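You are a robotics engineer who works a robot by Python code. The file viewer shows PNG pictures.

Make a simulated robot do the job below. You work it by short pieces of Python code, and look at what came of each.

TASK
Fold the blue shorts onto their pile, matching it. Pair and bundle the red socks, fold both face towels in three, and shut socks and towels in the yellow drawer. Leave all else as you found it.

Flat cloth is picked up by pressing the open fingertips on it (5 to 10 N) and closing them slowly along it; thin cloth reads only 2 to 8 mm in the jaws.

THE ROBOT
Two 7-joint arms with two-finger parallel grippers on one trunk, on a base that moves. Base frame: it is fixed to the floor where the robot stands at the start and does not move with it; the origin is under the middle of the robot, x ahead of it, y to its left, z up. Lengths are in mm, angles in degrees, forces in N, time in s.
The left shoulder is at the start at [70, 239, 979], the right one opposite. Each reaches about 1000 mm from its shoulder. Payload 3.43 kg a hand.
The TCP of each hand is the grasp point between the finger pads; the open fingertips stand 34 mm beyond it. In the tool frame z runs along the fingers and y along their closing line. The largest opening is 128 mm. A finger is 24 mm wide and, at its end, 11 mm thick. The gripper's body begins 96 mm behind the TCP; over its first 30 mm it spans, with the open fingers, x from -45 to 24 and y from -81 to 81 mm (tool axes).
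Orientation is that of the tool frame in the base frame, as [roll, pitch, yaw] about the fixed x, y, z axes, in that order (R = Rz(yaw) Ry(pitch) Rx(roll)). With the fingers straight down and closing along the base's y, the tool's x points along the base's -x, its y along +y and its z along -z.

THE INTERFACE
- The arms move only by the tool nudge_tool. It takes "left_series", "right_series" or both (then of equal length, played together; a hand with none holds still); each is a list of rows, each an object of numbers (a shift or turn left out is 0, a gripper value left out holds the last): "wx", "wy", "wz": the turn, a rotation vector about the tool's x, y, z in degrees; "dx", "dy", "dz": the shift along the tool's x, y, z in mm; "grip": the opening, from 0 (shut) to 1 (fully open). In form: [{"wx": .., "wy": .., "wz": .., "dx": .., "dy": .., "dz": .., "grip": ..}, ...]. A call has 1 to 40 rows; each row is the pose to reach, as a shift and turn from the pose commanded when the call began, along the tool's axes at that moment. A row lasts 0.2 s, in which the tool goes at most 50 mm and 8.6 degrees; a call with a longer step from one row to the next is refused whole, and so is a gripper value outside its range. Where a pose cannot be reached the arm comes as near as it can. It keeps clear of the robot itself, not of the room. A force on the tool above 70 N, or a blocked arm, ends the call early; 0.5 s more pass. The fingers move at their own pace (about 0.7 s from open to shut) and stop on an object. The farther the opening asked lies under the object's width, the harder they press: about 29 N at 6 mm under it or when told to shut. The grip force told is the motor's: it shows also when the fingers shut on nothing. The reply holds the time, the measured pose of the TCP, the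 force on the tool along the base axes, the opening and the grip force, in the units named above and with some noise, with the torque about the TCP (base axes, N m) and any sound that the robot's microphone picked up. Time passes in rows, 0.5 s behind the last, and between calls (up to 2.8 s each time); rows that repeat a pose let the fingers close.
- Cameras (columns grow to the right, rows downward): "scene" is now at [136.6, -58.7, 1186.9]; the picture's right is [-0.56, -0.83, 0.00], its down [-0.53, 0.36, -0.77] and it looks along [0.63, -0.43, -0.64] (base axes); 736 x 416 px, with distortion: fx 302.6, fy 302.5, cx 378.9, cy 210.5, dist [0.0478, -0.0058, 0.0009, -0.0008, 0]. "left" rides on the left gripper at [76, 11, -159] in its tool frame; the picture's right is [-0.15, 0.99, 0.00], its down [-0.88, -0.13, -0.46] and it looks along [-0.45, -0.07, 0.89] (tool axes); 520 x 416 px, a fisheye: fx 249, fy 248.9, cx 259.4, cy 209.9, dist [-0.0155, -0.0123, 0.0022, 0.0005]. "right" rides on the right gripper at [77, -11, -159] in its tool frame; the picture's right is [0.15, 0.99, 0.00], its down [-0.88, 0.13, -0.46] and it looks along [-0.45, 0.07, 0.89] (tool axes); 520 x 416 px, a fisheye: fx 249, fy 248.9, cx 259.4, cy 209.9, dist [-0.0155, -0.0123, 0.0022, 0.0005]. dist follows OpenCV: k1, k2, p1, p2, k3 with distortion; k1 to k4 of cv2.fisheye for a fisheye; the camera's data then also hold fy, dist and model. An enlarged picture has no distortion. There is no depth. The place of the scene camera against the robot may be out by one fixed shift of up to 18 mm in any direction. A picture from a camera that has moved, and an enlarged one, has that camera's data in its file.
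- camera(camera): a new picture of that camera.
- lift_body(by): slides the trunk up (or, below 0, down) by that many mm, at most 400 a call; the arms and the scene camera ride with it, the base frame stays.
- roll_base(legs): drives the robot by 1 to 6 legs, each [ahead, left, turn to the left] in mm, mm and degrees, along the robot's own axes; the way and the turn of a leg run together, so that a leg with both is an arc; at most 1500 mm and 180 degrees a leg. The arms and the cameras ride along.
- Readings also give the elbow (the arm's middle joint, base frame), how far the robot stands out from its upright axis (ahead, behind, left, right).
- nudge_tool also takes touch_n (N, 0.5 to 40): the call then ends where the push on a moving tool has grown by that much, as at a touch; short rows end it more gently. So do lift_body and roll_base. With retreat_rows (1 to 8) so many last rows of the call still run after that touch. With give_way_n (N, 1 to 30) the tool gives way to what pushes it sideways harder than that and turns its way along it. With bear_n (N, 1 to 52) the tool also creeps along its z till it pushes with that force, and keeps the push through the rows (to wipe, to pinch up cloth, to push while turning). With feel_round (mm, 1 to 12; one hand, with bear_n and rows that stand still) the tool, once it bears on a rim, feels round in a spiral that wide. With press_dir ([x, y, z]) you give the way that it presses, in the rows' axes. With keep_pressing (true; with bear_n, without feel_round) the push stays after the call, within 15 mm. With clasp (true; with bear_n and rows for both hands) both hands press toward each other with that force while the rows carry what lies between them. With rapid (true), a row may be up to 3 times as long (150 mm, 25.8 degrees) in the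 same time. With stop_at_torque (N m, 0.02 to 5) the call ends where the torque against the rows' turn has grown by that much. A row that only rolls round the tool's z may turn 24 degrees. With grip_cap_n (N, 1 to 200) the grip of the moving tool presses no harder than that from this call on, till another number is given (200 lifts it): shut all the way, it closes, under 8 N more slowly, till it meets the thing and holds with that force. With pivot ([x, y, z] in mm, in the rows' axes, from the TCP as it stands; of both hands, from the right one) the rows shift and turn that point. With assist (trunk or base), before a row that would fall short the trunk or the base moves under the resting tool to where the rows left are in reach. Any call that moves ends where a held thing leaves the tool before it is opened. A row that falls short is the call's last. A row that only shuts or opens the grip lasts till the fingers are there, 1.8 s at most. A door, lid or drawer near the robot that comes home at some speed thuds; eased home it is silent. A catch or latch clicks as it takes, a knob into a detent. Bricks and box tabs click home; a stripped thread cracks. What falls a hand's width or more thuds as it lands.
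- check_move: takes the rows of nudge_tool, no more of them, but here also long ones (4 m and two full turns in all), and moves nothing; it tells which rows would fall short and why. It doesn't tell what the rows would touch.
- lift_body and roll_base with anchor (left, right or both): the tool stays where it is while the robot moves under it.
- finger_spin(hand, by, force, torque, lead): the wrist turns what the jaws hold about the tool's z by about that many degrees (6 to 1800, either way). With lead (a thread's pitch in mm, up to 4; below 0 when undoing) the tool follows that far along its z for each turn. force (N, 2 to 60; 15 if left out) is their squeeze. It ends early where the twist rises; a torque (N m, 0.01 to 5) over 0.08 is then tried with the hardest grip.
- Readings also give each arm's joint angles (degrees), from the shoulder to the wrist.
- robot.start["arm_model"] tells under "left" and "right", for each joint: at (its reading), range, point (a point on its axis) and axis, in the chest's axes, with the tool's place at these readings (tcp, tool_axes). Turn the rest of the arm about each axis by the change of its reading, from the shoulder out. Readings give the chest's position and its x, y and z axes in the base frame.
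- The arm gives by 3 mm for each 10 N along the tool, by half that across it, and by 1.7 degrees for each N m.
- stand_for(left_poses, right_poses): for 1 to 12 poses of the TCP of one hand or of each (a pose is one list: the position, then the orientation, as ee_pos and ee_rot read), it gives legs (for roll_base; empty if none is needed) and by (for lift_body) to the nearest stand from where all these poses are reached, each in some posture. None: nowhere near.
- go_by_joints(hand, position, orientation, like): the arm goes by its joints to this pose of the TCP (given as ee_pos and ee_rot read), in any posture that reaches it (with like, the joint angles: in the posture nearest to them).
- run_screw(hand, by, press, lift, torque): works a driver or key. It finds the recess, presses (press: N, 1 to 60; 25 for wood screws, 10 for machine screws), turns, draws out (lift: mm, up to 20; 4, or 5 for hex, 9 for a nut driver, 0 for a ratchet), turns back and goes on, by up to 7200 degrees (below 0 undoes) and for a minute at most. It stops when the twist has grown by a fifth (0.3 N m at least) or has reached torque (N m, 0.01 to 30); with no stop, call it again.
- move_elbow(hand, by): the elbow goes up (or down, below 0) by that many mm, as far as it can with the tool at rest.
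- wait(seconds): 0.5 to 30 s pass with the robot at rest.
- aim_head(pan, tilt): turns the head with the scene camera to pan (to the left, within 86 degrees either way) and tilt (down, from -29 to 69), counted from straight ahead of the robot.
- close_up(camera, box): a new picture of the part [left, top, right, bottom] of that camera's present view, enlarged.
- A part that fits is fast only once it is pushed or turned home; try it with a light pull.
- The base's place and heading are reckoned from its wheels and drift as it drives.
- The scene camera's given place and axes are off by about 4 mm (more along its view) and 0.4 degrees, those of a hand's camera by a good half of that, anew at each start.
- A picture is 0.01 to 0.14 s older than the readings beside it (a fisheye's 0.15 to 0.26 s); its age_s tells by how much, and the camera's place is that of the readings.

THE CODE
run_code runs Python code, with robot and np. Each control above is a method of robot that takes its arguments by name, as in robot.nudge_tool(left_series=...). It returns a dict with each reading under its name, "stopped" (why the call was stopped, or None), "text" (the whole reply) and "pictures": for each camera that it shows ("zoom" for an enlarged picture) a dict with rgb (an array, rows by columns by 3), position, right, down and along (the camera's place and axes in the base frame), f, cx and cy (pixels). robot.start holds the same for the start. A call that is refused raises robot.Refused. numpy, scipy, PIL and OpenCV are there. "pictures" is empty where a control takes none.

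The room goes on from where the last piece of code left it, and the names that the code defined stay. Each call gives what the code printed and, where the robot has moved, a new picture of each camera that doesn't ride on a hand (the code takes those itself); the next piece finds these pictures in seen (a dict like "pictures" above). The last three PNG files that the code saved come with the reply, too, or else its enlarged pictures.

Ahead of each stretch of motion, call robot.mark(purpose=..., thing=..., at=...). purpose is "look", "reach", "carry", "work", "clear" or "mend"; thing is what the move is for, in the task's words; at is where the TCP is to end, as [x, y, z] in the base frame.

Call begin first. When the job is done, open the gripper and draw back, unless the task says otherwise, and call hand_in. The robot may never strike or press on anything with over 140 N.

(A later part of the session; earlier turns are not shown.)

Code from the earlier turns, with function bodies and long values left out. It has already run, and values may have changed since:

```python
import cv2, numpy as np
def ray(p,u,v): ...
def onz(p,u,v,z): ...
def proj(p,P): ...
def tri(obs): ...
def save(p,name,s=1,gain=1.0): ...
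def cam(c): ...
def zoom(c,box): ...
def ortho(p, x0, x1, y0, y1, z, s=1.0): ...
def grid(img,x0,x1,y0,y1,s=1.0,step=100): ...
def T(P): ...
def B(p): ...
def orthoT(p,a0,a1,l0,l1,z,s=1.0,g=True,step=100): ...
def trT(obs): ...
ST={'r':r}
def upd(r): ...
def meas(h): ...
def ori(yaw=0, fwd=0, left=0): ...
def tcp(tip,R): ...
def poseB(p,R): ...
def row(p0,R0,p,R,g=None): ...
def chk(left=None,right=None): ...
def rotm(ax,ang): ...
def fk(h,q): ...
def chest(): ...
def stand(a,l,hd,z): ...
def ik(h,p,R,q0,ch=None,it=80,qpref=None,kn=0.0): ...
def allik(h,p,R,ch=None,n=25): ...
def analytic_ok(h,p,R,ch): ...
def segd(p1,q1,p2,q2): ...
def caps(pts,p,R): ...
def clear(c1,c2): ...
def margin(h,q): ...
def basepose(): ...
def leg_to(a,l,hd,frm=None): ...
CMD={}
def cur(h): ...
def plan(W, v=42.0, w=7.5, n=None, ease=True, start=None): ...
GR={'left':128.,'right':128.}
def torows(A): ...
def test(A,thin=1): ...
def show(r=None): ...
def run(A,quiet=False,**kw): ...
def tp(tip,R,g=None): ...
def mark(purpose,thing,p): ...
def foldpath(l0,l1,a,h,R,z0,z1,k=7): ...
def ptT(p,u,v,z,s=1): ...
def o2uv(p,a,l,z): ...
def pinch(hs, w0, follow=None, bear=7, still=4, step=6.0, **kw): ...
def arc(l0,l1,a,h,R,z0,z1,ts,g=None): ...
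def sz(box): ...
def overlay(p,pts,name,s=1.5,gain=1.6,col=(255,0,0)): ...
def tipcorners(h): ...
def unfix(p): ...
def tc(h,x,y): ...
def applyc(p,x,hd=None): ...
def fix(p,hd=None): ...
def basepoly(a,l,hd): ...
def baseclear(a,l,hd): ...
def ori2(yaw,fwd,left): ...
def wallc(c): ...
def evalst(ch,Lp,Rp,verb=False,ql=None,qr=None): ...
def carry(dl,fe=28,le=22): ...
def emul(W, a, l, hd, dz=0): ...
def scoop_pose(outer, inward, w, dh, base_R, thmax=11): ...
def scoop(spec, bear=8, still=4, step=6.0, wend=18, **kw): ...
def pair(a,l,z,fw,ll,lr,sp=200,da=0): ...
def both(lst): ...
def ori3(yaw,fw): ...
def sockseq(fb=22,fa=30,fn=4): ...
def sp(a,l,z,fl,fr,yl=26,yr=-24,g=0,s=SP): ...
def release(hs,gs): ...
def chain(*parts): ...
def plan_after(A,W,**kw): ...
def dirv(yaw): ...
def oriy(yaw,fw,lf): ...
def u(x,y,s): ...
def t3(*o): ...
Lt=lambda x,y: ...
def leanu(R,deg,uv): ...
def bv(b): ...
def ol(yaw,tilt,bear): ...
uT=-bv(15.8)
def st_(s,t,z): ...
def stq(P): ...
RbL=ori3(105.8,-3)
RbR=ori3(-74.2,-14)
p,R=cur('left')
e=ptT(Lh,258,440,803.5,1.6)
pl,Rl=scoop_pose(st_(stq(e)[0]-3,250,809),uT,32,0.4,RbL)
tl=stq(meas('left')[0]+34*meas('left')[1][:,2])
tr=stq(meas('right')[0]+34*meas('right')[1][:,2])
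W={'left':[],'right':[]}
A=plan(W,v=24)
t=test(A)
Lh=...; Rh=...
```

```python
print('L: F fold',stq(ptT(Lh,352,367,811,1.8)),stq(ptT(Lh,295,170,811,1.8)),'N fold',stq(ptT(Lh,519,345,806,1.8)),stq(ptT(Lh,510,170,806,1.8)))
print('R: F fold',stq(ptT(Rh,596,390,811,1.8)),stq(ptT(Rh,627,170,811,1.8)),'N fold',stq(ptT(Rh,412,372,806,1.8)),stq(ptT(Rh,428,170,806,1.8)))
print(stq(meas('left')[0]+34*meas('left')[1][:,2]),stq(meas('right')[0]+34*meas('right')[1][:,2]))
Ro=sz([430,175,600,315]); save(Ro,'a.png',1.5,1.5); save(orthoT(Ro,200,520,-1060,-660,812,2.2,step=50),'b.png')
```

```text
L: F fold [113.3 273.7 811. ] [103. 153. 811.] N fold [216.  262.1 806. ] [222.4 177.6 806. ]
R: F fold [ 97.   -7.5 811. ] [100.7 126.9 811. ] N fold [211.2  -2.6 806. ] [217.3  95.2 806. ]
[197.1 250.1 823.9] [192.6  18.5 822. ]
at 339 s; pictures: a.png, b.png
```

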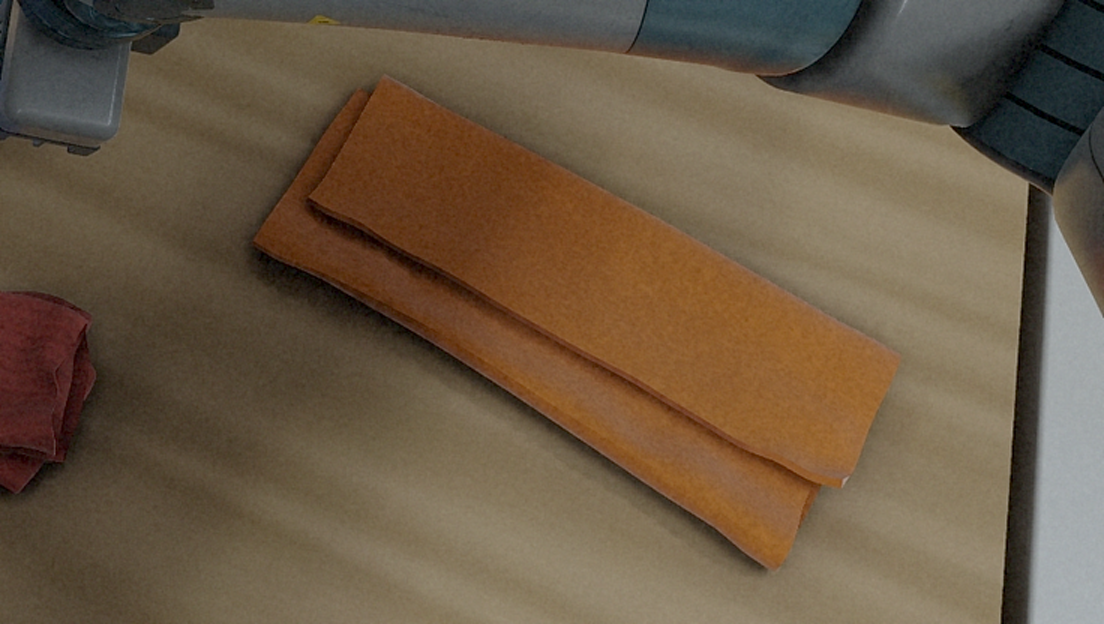

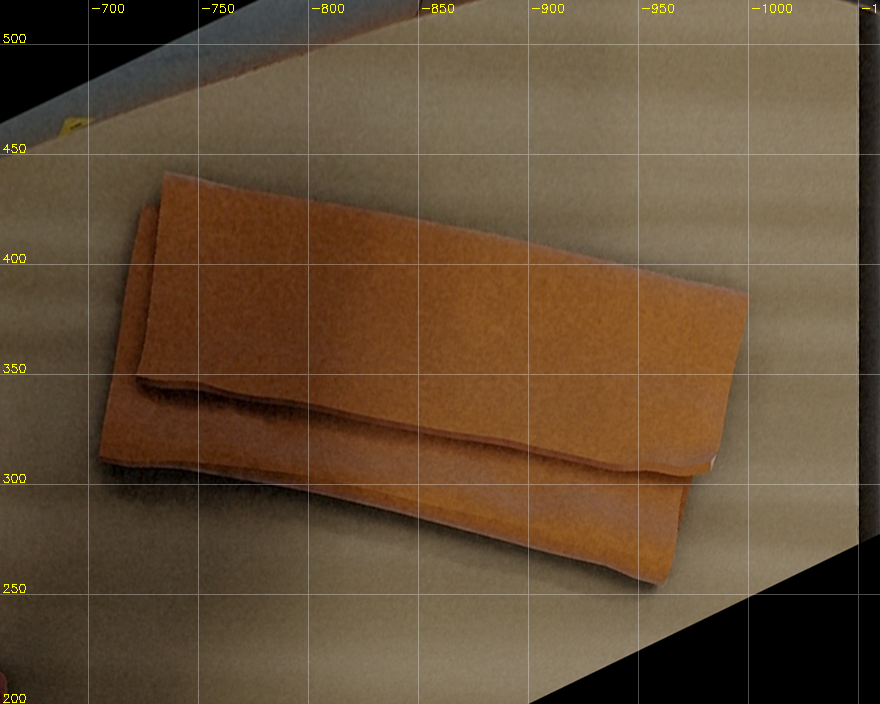

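```python
A0={}
for h,d in (('left',9),('right',10)):
    p,R=cur(h); Rb_=RbL if h=='left' else RbR; tip=p+34*R[:,2]+uT*d
    A0[h]=[tp(tip+[0,0,-3],leanu(Rb_,22,-uT),0),tp(tip+[0,0,-5],leanu(Rb_,19,-uT),14),tp(tip+uT*2+[0,0,-6],leanu(Rb_,15,-uT),24),tp(tip+uT*13+[0,0,-5],leanu(Rb_,11,-uT),None),tp(tip+uT*25+[0,0,5],leanu(Rb_,9,-uT),None)]
hL=np.array([348,-723,0.]); hR=np.array([305,-985,0.]); vH=(hL-hR)/np.linalg.norm(hL-hR); uH=np.array([vH[1],-vH[0],0]); bH=np.degrees(np.arctan2(uH[1],uH[0])); print(uH,bH)
for fwl in (-10,-20):
    RoL=ori3(bH+90,fwl); RoR=ori3(bH-90,0)
    pl,Rl=scoop_pose(hL-vH*24-uH*5+[0,0,845],uH,30,0.5,RoL); pr,Rr=scoop_pose(hR+vH*24-uH*5+[0,0,845],uH,30,0.5,RoR)
    W={'left':[tp([275,-385,885],ol(102,8,-20),28),tp([325,-600,905],ol(88,abs(fwl)*.8,-85),30),(pl,Rl,30)],'right':[tp([335,-610,880],ol(-78,10,70),28),tp([325,-825,900],ol(-90,4,90),30),(pr,Rr,30)]}
    A=chain(A0,plan_after(A0,W)); 
    ex={'left':[(pl+[0,0,-28],Rl,None),(pl+[-40,8,-20],Rl,None)],'right':[(pr+[0,0,-28],Rr,None),(pr+[-45,8,-20],Rr,None)]}
    print(fwl,len(A['left']),test(chain(A,ex)),np.array(evalst(chest(),W['left']+ex['left'],W['right']+ex['right'],True)))
```

```text
[ 1.  -0.2  0. ] -9.320413446776485
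[ 66.  39. -67. 114.  72. -97. 147.] 0 [  82.   31.  -91.  118. -105.   81.    9.] 0 68 80 [ -14. -162. 1078.] [ 407. -980. 1158.]
[ 77.  14. -79. 102.  82. -93. 150.] 0 [ 68.  59. -72. 135. -99.  93.   8.] 0 57 203 [ 136. -285. 1119.] [  339. -1179.  1131.]
[ 68.  -5. -78.  86.  72. -93. 143.] 0 [  42.   76.  -55.  138. -107.   89.    1.] 0 43 339 [ 176. -421. 1056.] [  237. -1291.  1131.]
[ 63.  -5. -76.  85.  67. -94. 141.] 0 [  38.   75.  -57.  136. -111.   86.    1.] 0 43 347 [ 165. -429. 1027.] [  235. -1289.  1119.]
[ 65.  -1. -80.  95.  70. -93. 148.] 0 [  37.   75.  -57.  142. -113.   89.    8.] 23 43 317 [ 160. -399. 1035.] [  234. -1290.  1116.]
-10 18 every row is in reach [23.2 42.6  2.  79.5]
[ 66.  39. -67. 114.  72. -97. 147.] 0 [  82.   31.  -91.  118. -105.   81.    9.] 0 68 80 [ -14. -162. 1078.] [ 407. -980. 1158.]
[ 74.  18. -77. 103.  84. -87. 146.] 0 [ 68.  59. -72. 135. -99.  93.   8.] 0 87 180 [ 115. -262. 1106.] [  339. -1179.  1131.]
[ 67.  -0. -77.  87.  78. -85. 139.] 0 [  42.   76.  -55.  138. -107.   89.    1.] 0 81 308 [ 163. -390. 1048.] [  237. -1291.  1131.]
[ 63.  -1. -76.  85.  74. -86. 137.] 0 [  38.   75.  -57.  136. -111.   86.    1.] 0 81 315 [ 154. -397. 1023.] [  235. -1289.  1119.]
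[ 64.   3. -79.  95.  76. -84. 144.] 0 [  37.   75.  -57.  142. -113.   89.    8.] 23 81 284 [ 145. -366. 1029.] [  234. -1290.  1116.]
-20 18 every row is in reach [23.2 67.8  2.  79.5]
at 339 s; pictures: scene
```

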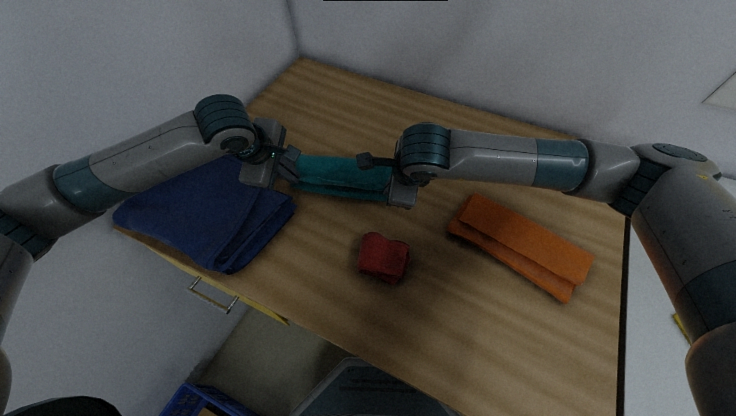

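```python
RoL=ori3(bH+90,-14); RoR=ori3(bH-90,-6)
pl,Rl=scoop_pose(hL-vH*24-uH*5+[0,0,845],uH,30,0.5,RoL); pr,Rr=scoop_pose(hR+vH*24-uH*5+[0,0,845],uH,30,0.5,RoR)
W={'left':[tp([275,-385,885],ol(102,8,-20),28),tp([325,-600,905],ol(88,12,-85),30),(pl,Rl,30)],'right':[tp([335,-610,880],ol(-78,10,70),28),tp([325,-825,900],ol(-90,6,90),30),(pr,Rr,30)]}
A=chain(A0,plan_after(A0,W)); t=test(A); print(t)
if t.startswith('every'):
    mark('clear','teal face towel',pr); run(A)
    Lh=cam('left');Rh=cam('right'); Zh=sz([280,90,450,240])
    save(Lh,'a.png',1.8,1.6); save(Rh,'b.png',1.8,1.6); save(Zh,'c.png',1.5,1.7)
```

```text
every row is in reach
t 344.4 stopped: None left joints allow a turn about the tool's z of: [310.0, -40.0] right joints allow a turn about the tool's z of: [170.0, -170.0]
  left tip [ 351.9 -748.   841.6] z [ -3. -24. -97.] y [-99.  16.  -1.] F [-0.4 -0.1  0. ] w 28.3 0.0 q [ 64.  -3. -73.  88.  71. -94. 141.] elb [ 162. -414. 1031.]
  right tip [ 317.6 -962.5  844.2] z [   3.    9. -100.] y [ 99. -16.   2.] F [ 0.7 -0.4  0. ] w 27.5 0.1 q [  53.   82.  -70.  139. -107.   77.    1.] elb [  223. -1311.  1166.]
at 344 s; pictures: scene, a.png, b.png, c.png
```

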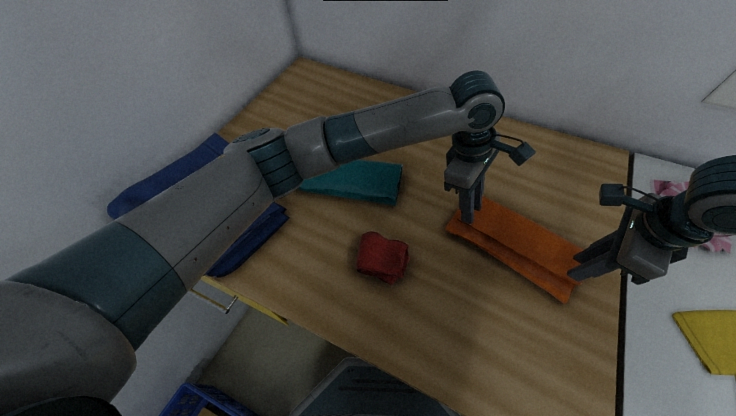

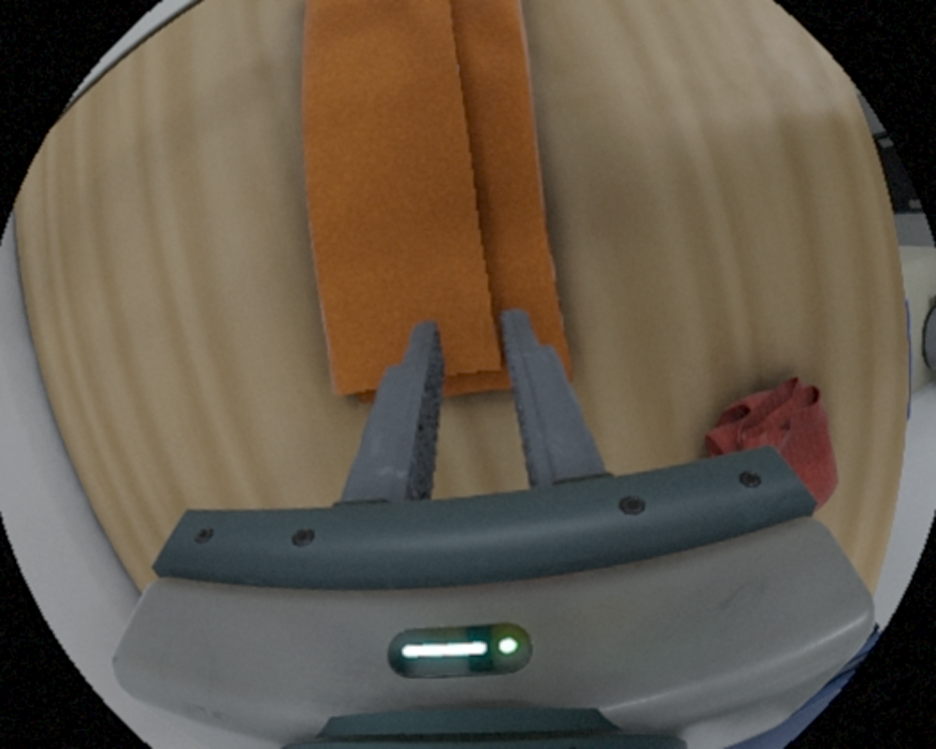

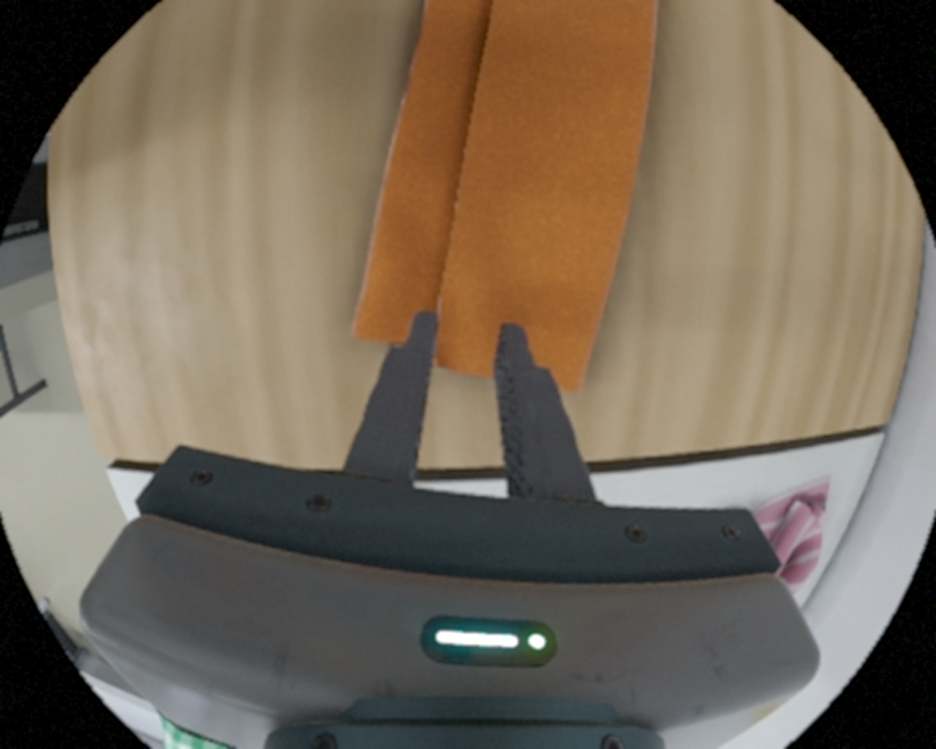

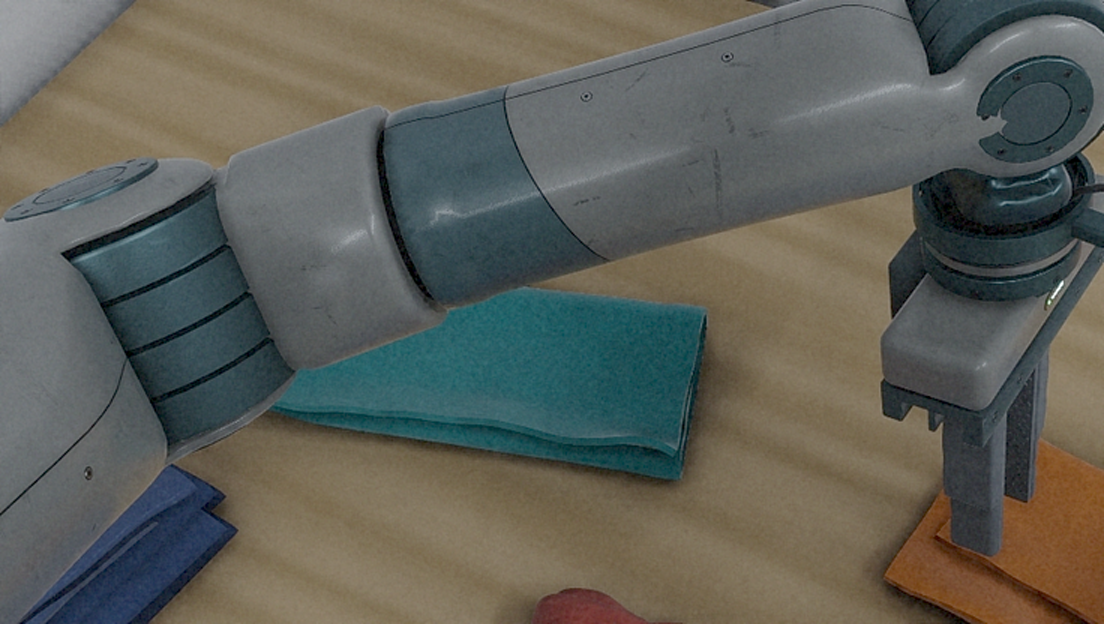

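```python
Zs=sz([90,110,330,330]); save(Zs,'a.png',2,1.8); save(orthoT(Zs,-80,420,-480,0,815,1.8,step=50),'b.png')
print(ST['r']['text'][:300])
```

```text
clock: 344.4
left_ee_pos: [439.3, -770.4, 874.6]
left_ee_rot: [-179.4, -14.2, -177.7]
left_wrist_force: [-0.2, 0.4, 0.0]
left_moment: [-0.07, -0.02, 0.02]
left_gripper_width: 28.3
left_gripper_force: 0.0
left_joint angles: [63.8, -3.1, -73.2, 87.7, 70.6, -93.9, 141.3]
left_elbow: [720.0, -518.0, 103
at 344 s; pictures: a.png, b.png
```

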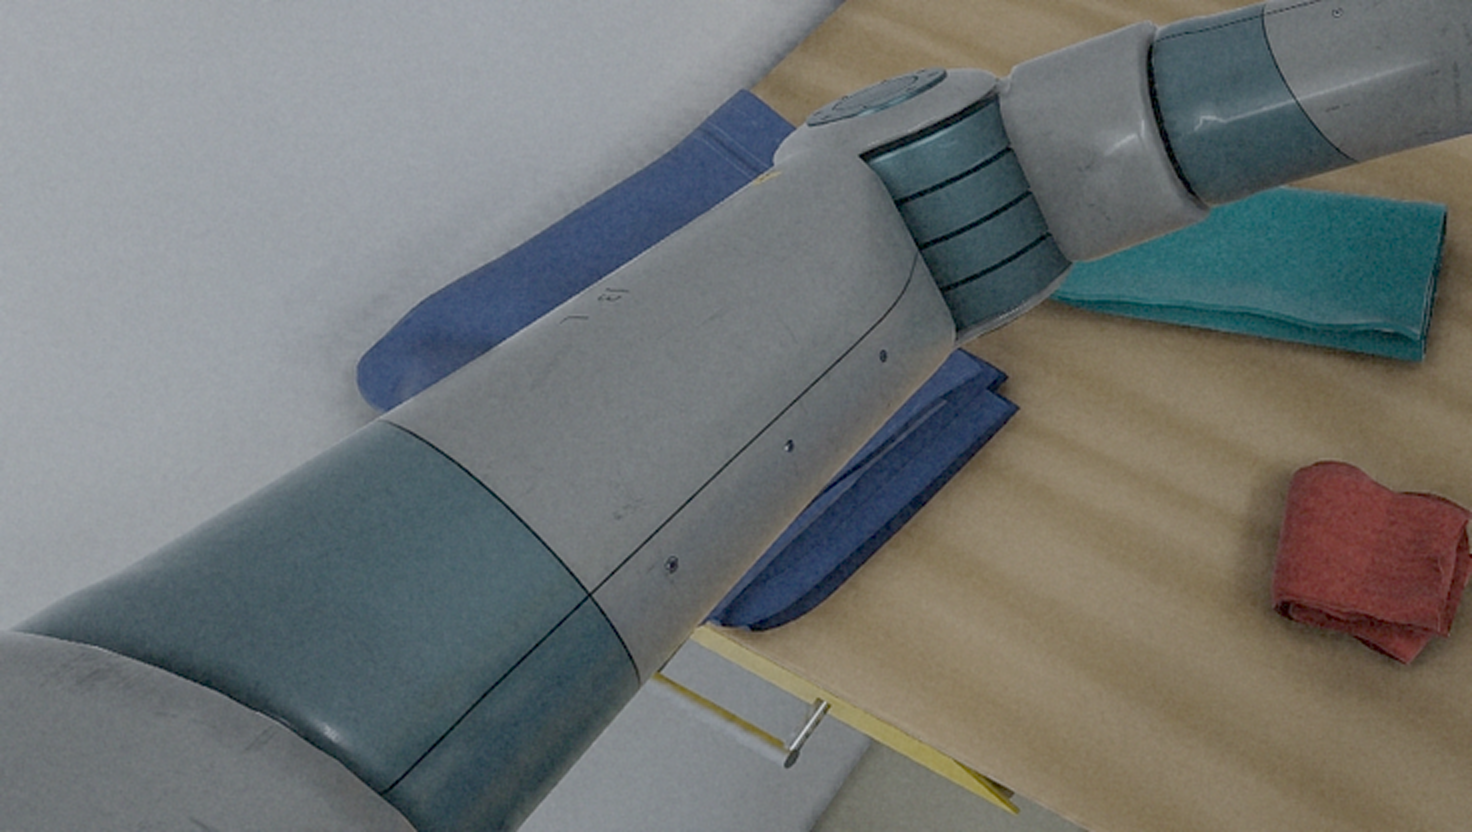

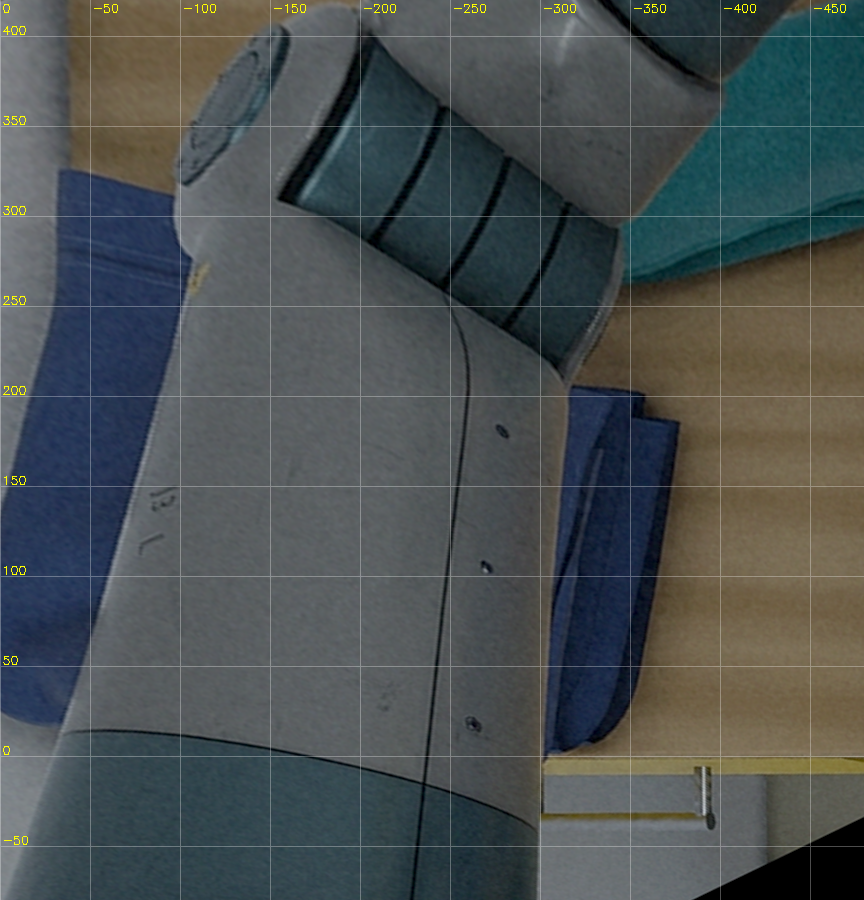

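```python
Zo=sz([430,175,600,315]); save(Zo,'c.png',1.5,1.5)
Lz=zoom('left',[190,130,340,250]); Rz=zoom('right',[180,120,330,240]); save(Lz,'a.png',1.6,1.5); save(Rz,'b.png',1.6,1.5)
for z in (812,820): print(z,'L hem',ptT(Lh,500,369,z,1.8),'R hem',ptT(Rh,438,366,z,1.8),'L near',ptT(Lh,572,378,z-4,1.8),'R near',ptT(Rh,353,336,z-4,1.8),'Lfar',ptT(Lh,335,393,z-4,1.8),'Rfar',ptT(Rh,581,390,z-4,1.8))
```

```text
812 L hem [ 342.3 -722.1  812. ] R hem [ 302.9 -987.1  812. ] L near [ 305.3 -704.9  808. ] R near [ 256.2 -969.3  808. ] Lfar [ 437.6 -735.1  808. ] Rfar [  385.9 -1005.8   808. ]
820 L hem [ 342.  -723.8  820. ] R hem [ 303.3 -984.1  820. ] L near [ 306.3 -707.1  816. ] R near [ 258.1 -967.1  816. ] Lfar [ 434.1 -736.3  816. ] Rfar [  383.4 -1002.3   816. ]
at 344 s; pictures: c.png, a.png, b.png
```

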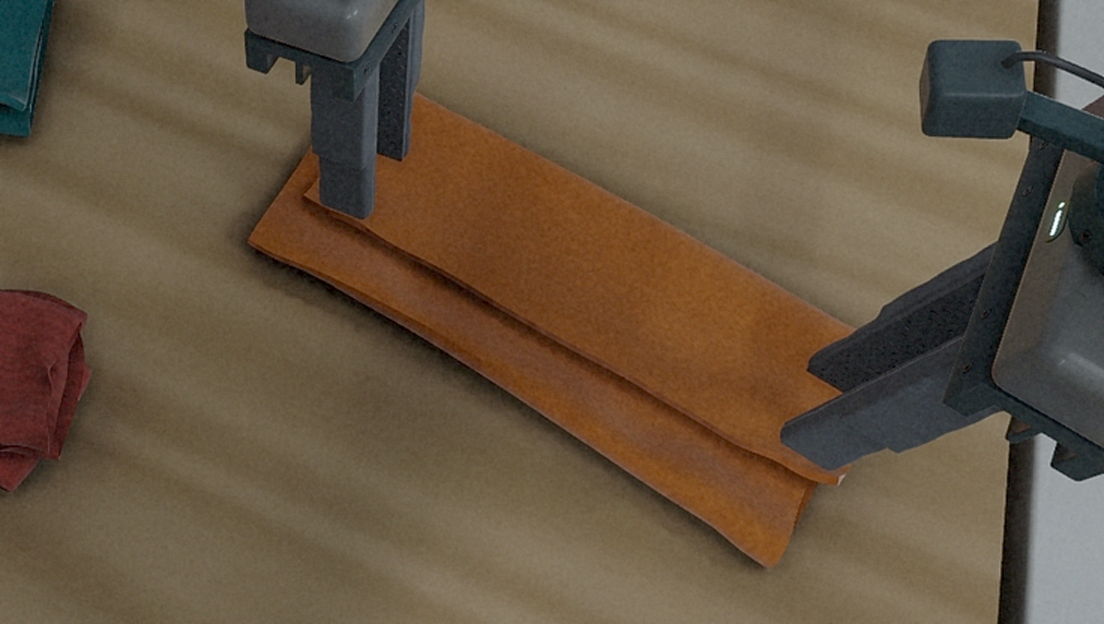

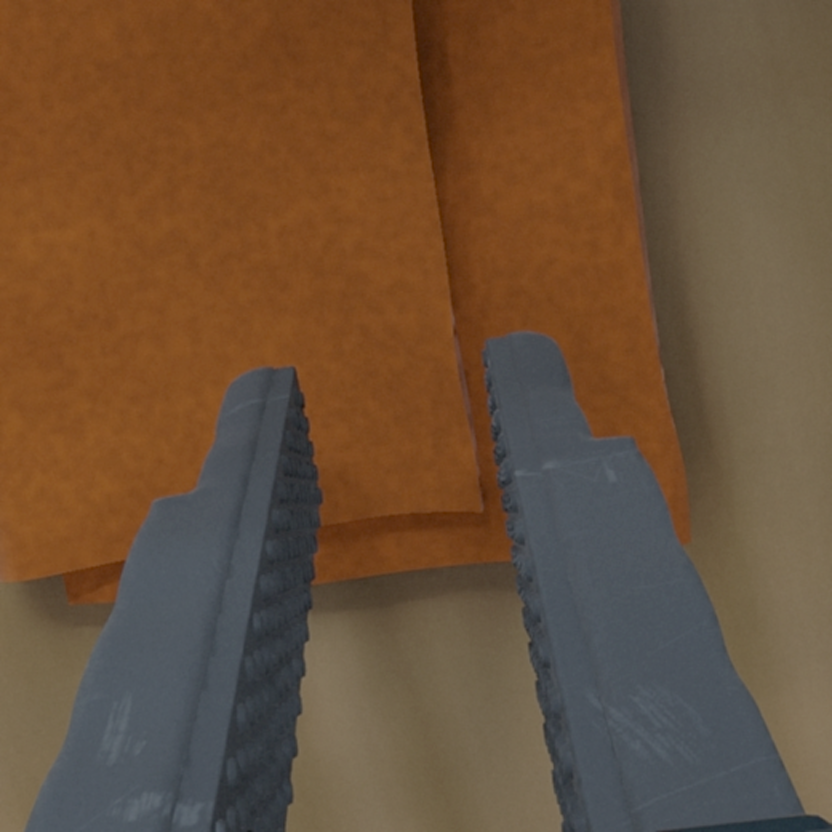

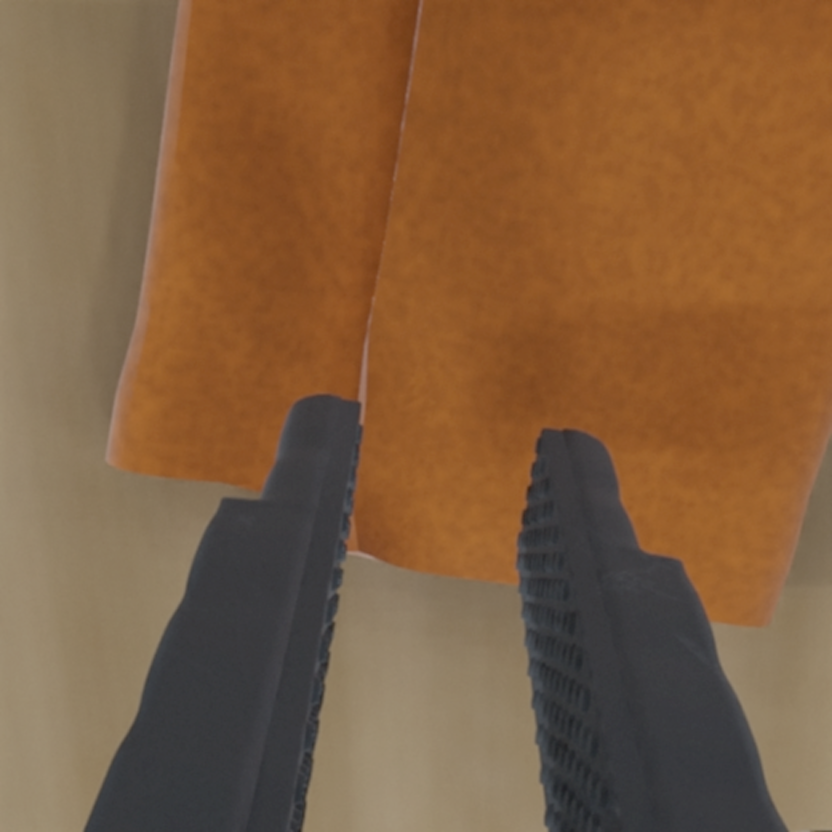

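```python
hL=np.array([342,-723,0.]); hR=np.array([303,-985,0.]); GR.update(left=28,right=28)
pl,Rl=scoop_pose(hL-vH*23-uH*4+[0,0,817],uH,28,0.5,RoL); pr,Rr=scoop_pose(hR+vH*26-uH*4+[0,0,814],uH,28,0.2,RoR)
mark('reach','orange face towel',pr)
run(plan({'left':[(pl,Rl,28)],'right':[(pr,Rr,28)]},v=16),quiet=True)
scoop({'left':(uH,28,0.5,RoL),'right':(uH,28,0.2,RoR)},bear=5,still=3,step=5,wend=13)
save(zoom('right',[190,120,330,232]),'a.png',1.2,1.6); save(zoom('left',[190,120,330,232]),'b.png',1.2,1.6); save(sz([430,175,600,315]),'c.png',1.5,1.5)
```

```text
t 347.9 stopped: None left joints allow a turn about the tool's z of: [310.0, -50.0] right joints allow a turn about the tool's z of: [170.0, -170.0]
  left tip [ 354.7 -749.1  811.6] z [ -1. -25. -97.] y [-99.  16.  -3.] F [-2.1  0.6  5. ] w 3.1 29.3 q [ 62.  -3. -75.  86.  68. -91. 139.] elb [ 155. -416. 1015.]
  right tip [ 324.2 -961.8  812.1] z [  3.  10. -99.] y [ 99. -16.   2.] F [-0.3 -0.8  5.2] w 4.2 29.2 q [  50.   81.  -72.  136. -111.   74.   -0.] elb [  226. -1307.  1154.]
at 348 s; pictures: scene, a.png, b.png, c.png
```

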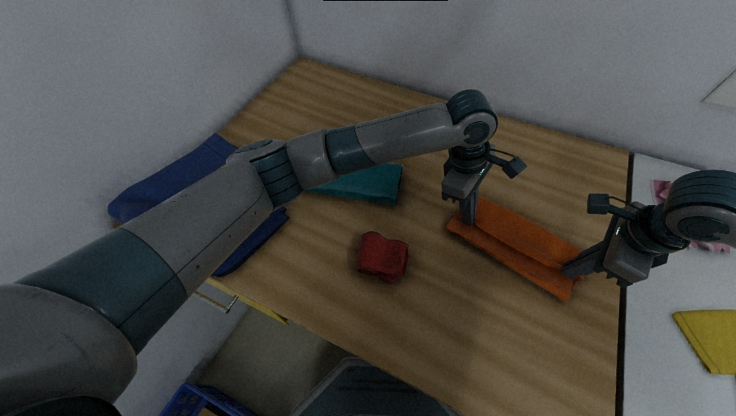

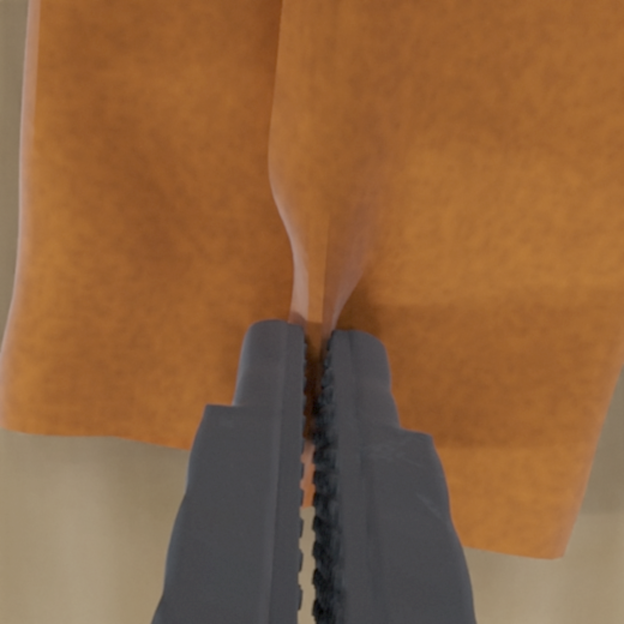

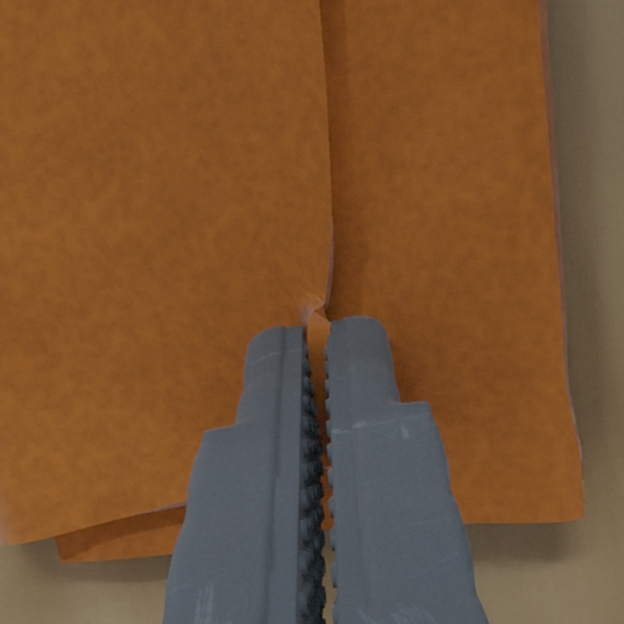

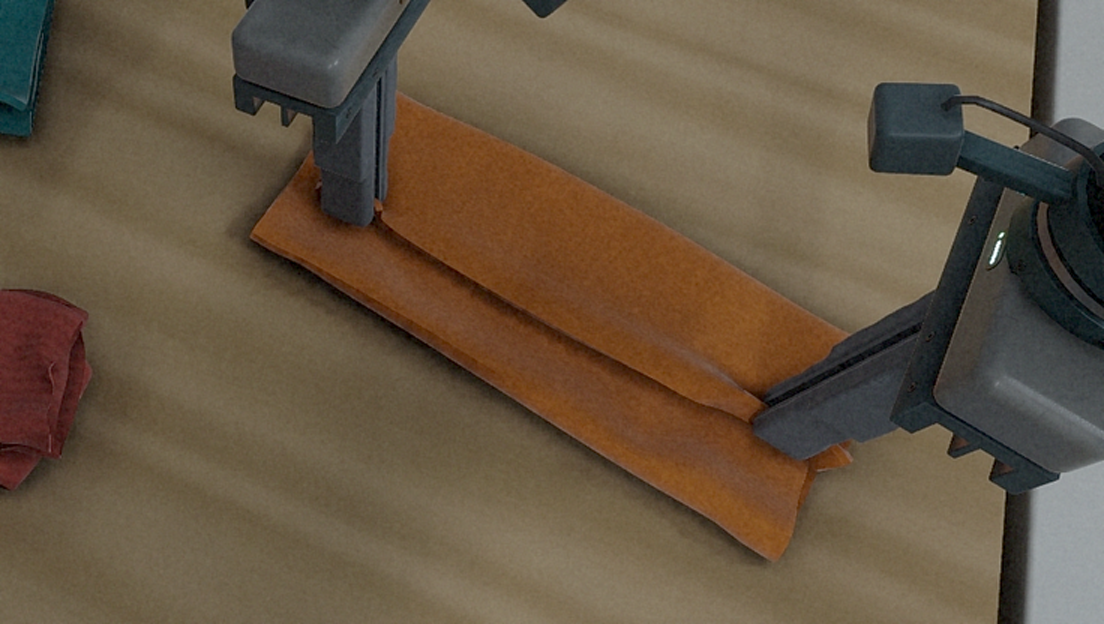

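```python
GR.update(left=0,right=0); CMD.clear()
W={'left':[tp([350,-747,830],leanu(RoL,2,-uH),0),tp([330,-739,838],leanu(RoL,6,-uH),0),tp([311,-733,822],leanu(RoL,8,-uH),0)],
   'right':[tp([319,-959,830],leanu(RoR,3,-uH),0),tp([298,-951,838],leanu(RoR,8,-uH),0),tp([277,-945,820],leanu(RoR,11,-uH),0)]}
A=plan(W,v=16); t=test(A); print(len(A['left']),t)
if t.startswith('every'):
    mark('work','orange face towel',W['right'][-1][0]); run(A)
    Lh=cam('left');Rh=cam('right'); Zo=sz([430,175,600,315])
    save(Lh,'a.png',1.8,1.6); save(Rh,'b.png',1.8,1.6); save(Zo,'c.png',1.5,1.5)
```

```text
7 every row is in reach
t 349.9 stopped: None left joints allow a turn about the tool's z of: [310.0, -30.0] right joints allow a turn about the tool's z of: [170.0, -170.0]
  left tip [ 311.3 -733.4  820.4] z [-17. -21. -96.] y [-98.  16.  14.] F [-0.2  0.   0.4] w 2.7 29.2 q [ 61.  -2. -73.  88.  75. -99. 142.] elb [ 153. -411. 1015.]
  right tip [ 278.4 -945.3  818.7] z [-17.  13. -98.] y [ 97. -16. -19.] F [ 0.5 -0.9  0.1] w 4.0 29.0 q [ 50.  79. -71. 135. -98.  75.  -2.] elb [  233. -1301.  1148.]
at 350 s; pictures: scene, a.png, b.png, c.png
```

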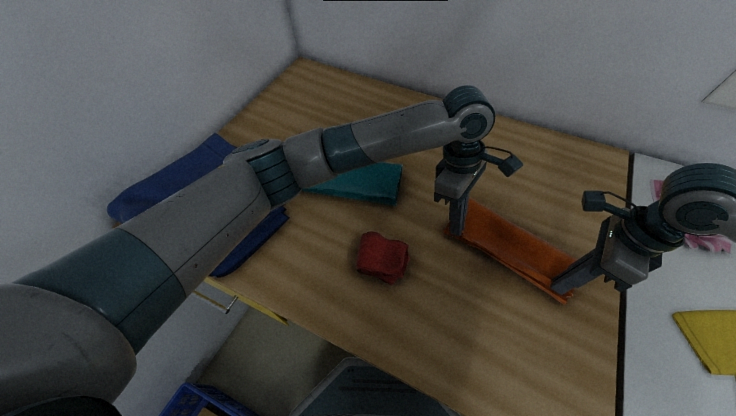

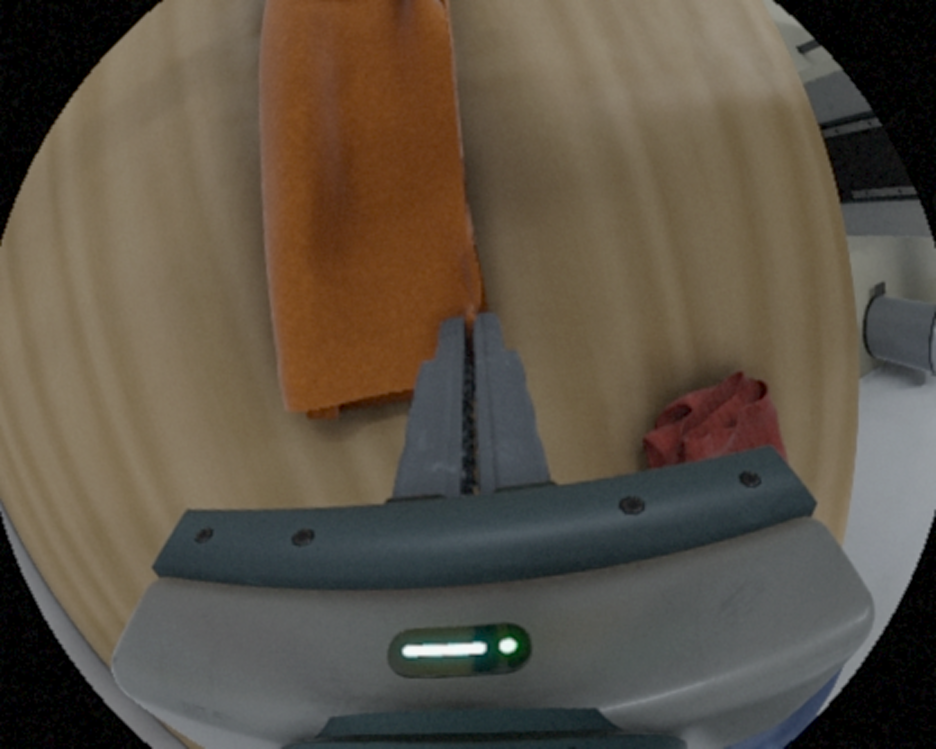

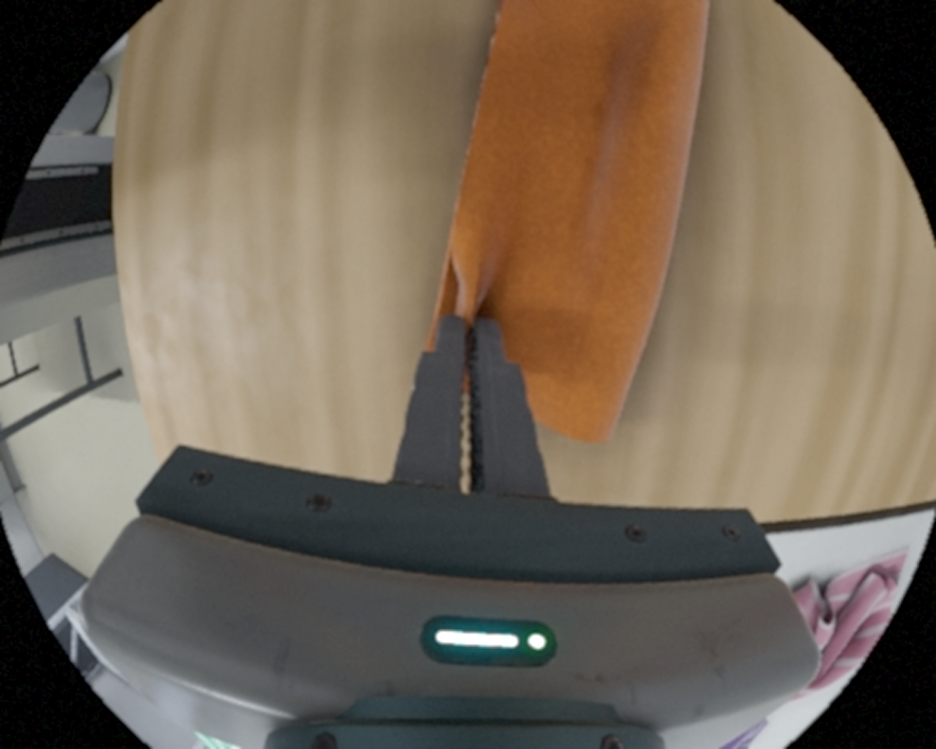

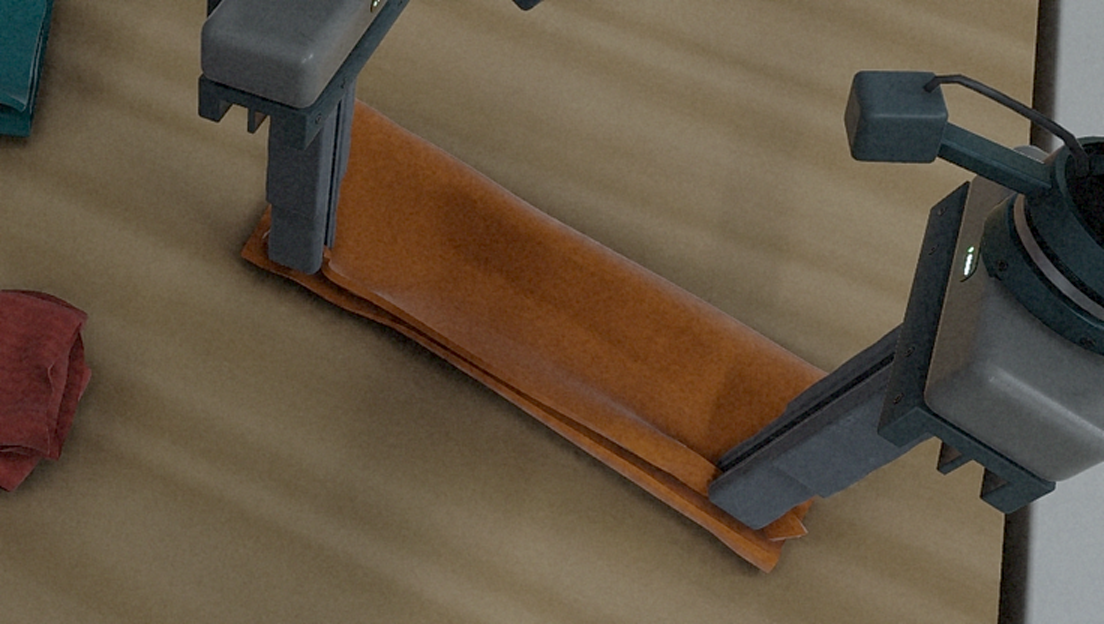

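```python
import time
def evs(st,fwT=25):
    ch=stand(st[0],st[1],st[2],st[3]); out=[]
    ql0=[66,25,-65,95,60,-92,20]; qr0=[72,25,-80,105,-105,82,-60]
    for Lp,Rp in [([tp([325,-325,803],oriy(16,fwT,-6))],[tp([380,-540,803],oriy(16,min(fwT,12),6))]),
                  ([tp([-100,-165,635],oriy(0,5,-6))],[tp([-100,-390,635],oriy(0,0,6))]),
                  ([tp([-225,-165,635],oriy(0,0,-6))],[tp([-225,-390,635],oriy(0,-4,6))])]:
        out.append(np.round(evalst(ch,Lp*2,Rp*2,ql=ql0,qr=qr0)))
    return out
t0=time.time()
for st in [(-230,-785,55,1210),(-260,-790,55,1210),(-260,-790,62,1210),(-290,-795,55,1210),(-290,-795,62,1150),(-230,-785,65,1150),(-260,-790,55,1130),(-260,-790,48,1210)]:
    print(st,baseclear(*st[:3]),*evs(st))
print(time.time()-t0)
```

```text
(-230, -785, 55, 1210) (49, 66) [  0.  65.  20. 223.] [ 0. 66. 24. 43.] [ 0. 66. 11. 43.]
(-260, -790, 55, 1210) (48, 87) [  0.  65.  14. 223.] [ 0. 66. 27. 43.] [ 0. 66. 15. 43.]
(-260, -790, 62, 1210) (39, 87) [  0.  65.   3. 223.] [ 0. 66. 34. 43.] [ 0. 66. 21. 43.]
(-290, -795, 55, 1210) (48, 109) [  0.  65.   8. 223.] [ 0. 66. 30. 43.] [ 0. 66. 18. 43.]
(-290, -795, 62, 1150) (35, 111) [ 75.  65.   2. 218.] [ 0. 66. 30. 43.] [ 0. 66. 24. 43.]
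(-230, -785, 65, 1150) (39, 60) [  0.  65.   6. 223.] [ 0. 66. 31. 43.] [ 0. 66. 19. 43.]
(-260, -790, 55, 1130) (48, 87) [  0.  65.  16. 223.] [ 0. 66. 27. 43.] [ 0. 66. 14. 43.]
(-260, -790, 48, 1210) (53, 82) [  0.  65.  25. 223.] [ 0. 66. 20. 43.] [ 0. 66.  9. 43.]
1.422466516494751
at 350 s; pictures: none, as the robot has not moved
```

```python
A0={}
for h in ('left','right'):
    p,R=cur(h); A0[h]=[(p+[0,0,-2],R,14),(p+[0,0,-2],R,24),(p-uH*7+[0,0,1],R,None),(p-uH*15+[0,0,12],R,None)]
W={'left':[tp([292,-715,880],leanu(RoL,4,-uH),28),tp([290,-640,965],ol(70,10,-60),30)],'right':[tp([268,-935,880],leanu(RoR,8,-uH),30),tp([300,-905,965],ol(-78,4,150),40)]}
A=chain(A0,plan_after(A0,W,v=36)); t=test(A); print(len(A['left']),t)
if t.startswith('every'):
    mark('clear','orange face towel',W['left'][-1][0]); run(A)
    Lh=cam('left');Rh=cam('right'); Zo=sz([430,175,600,315])
    save(Lh,'a.png',1.8,1.6); save(orthoT(Rh,200,520,-1060,-660,812,2.2,step=50),'b.png'); save(Zo,'c.png',1.5,1.5)
```

```text
12 every row is in reach
t 352.8 stopped: None left joints allow a turn about the tool's z of: [310.0, -30.0] right joints allow a turn about the tool's z of: [180.0, -160.0]
  left tip [ 289.9 -641.4  963.7] z [  9. -15. -98.] y [-93.  33. -14.] F [ 0.1 -0.7 -0.5] w 27.7 0.1 q [ 78.  12. -72. 114.  81. -99. 144.] elb [ 146. -300. 1128.]
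  right tip [ 300.8 -905.1  963. ] z [  -6.    3. -100.] y [98. 21. -5.] F [ 0.3 -0.2  0.3] w 39.1 0.0 q [ 69.  69. -60. 140. -84. 100.  -8.] elb [  299. -1244.  1161.]
at 353 s; pictures: scene, a.png, b.png, c.png
```

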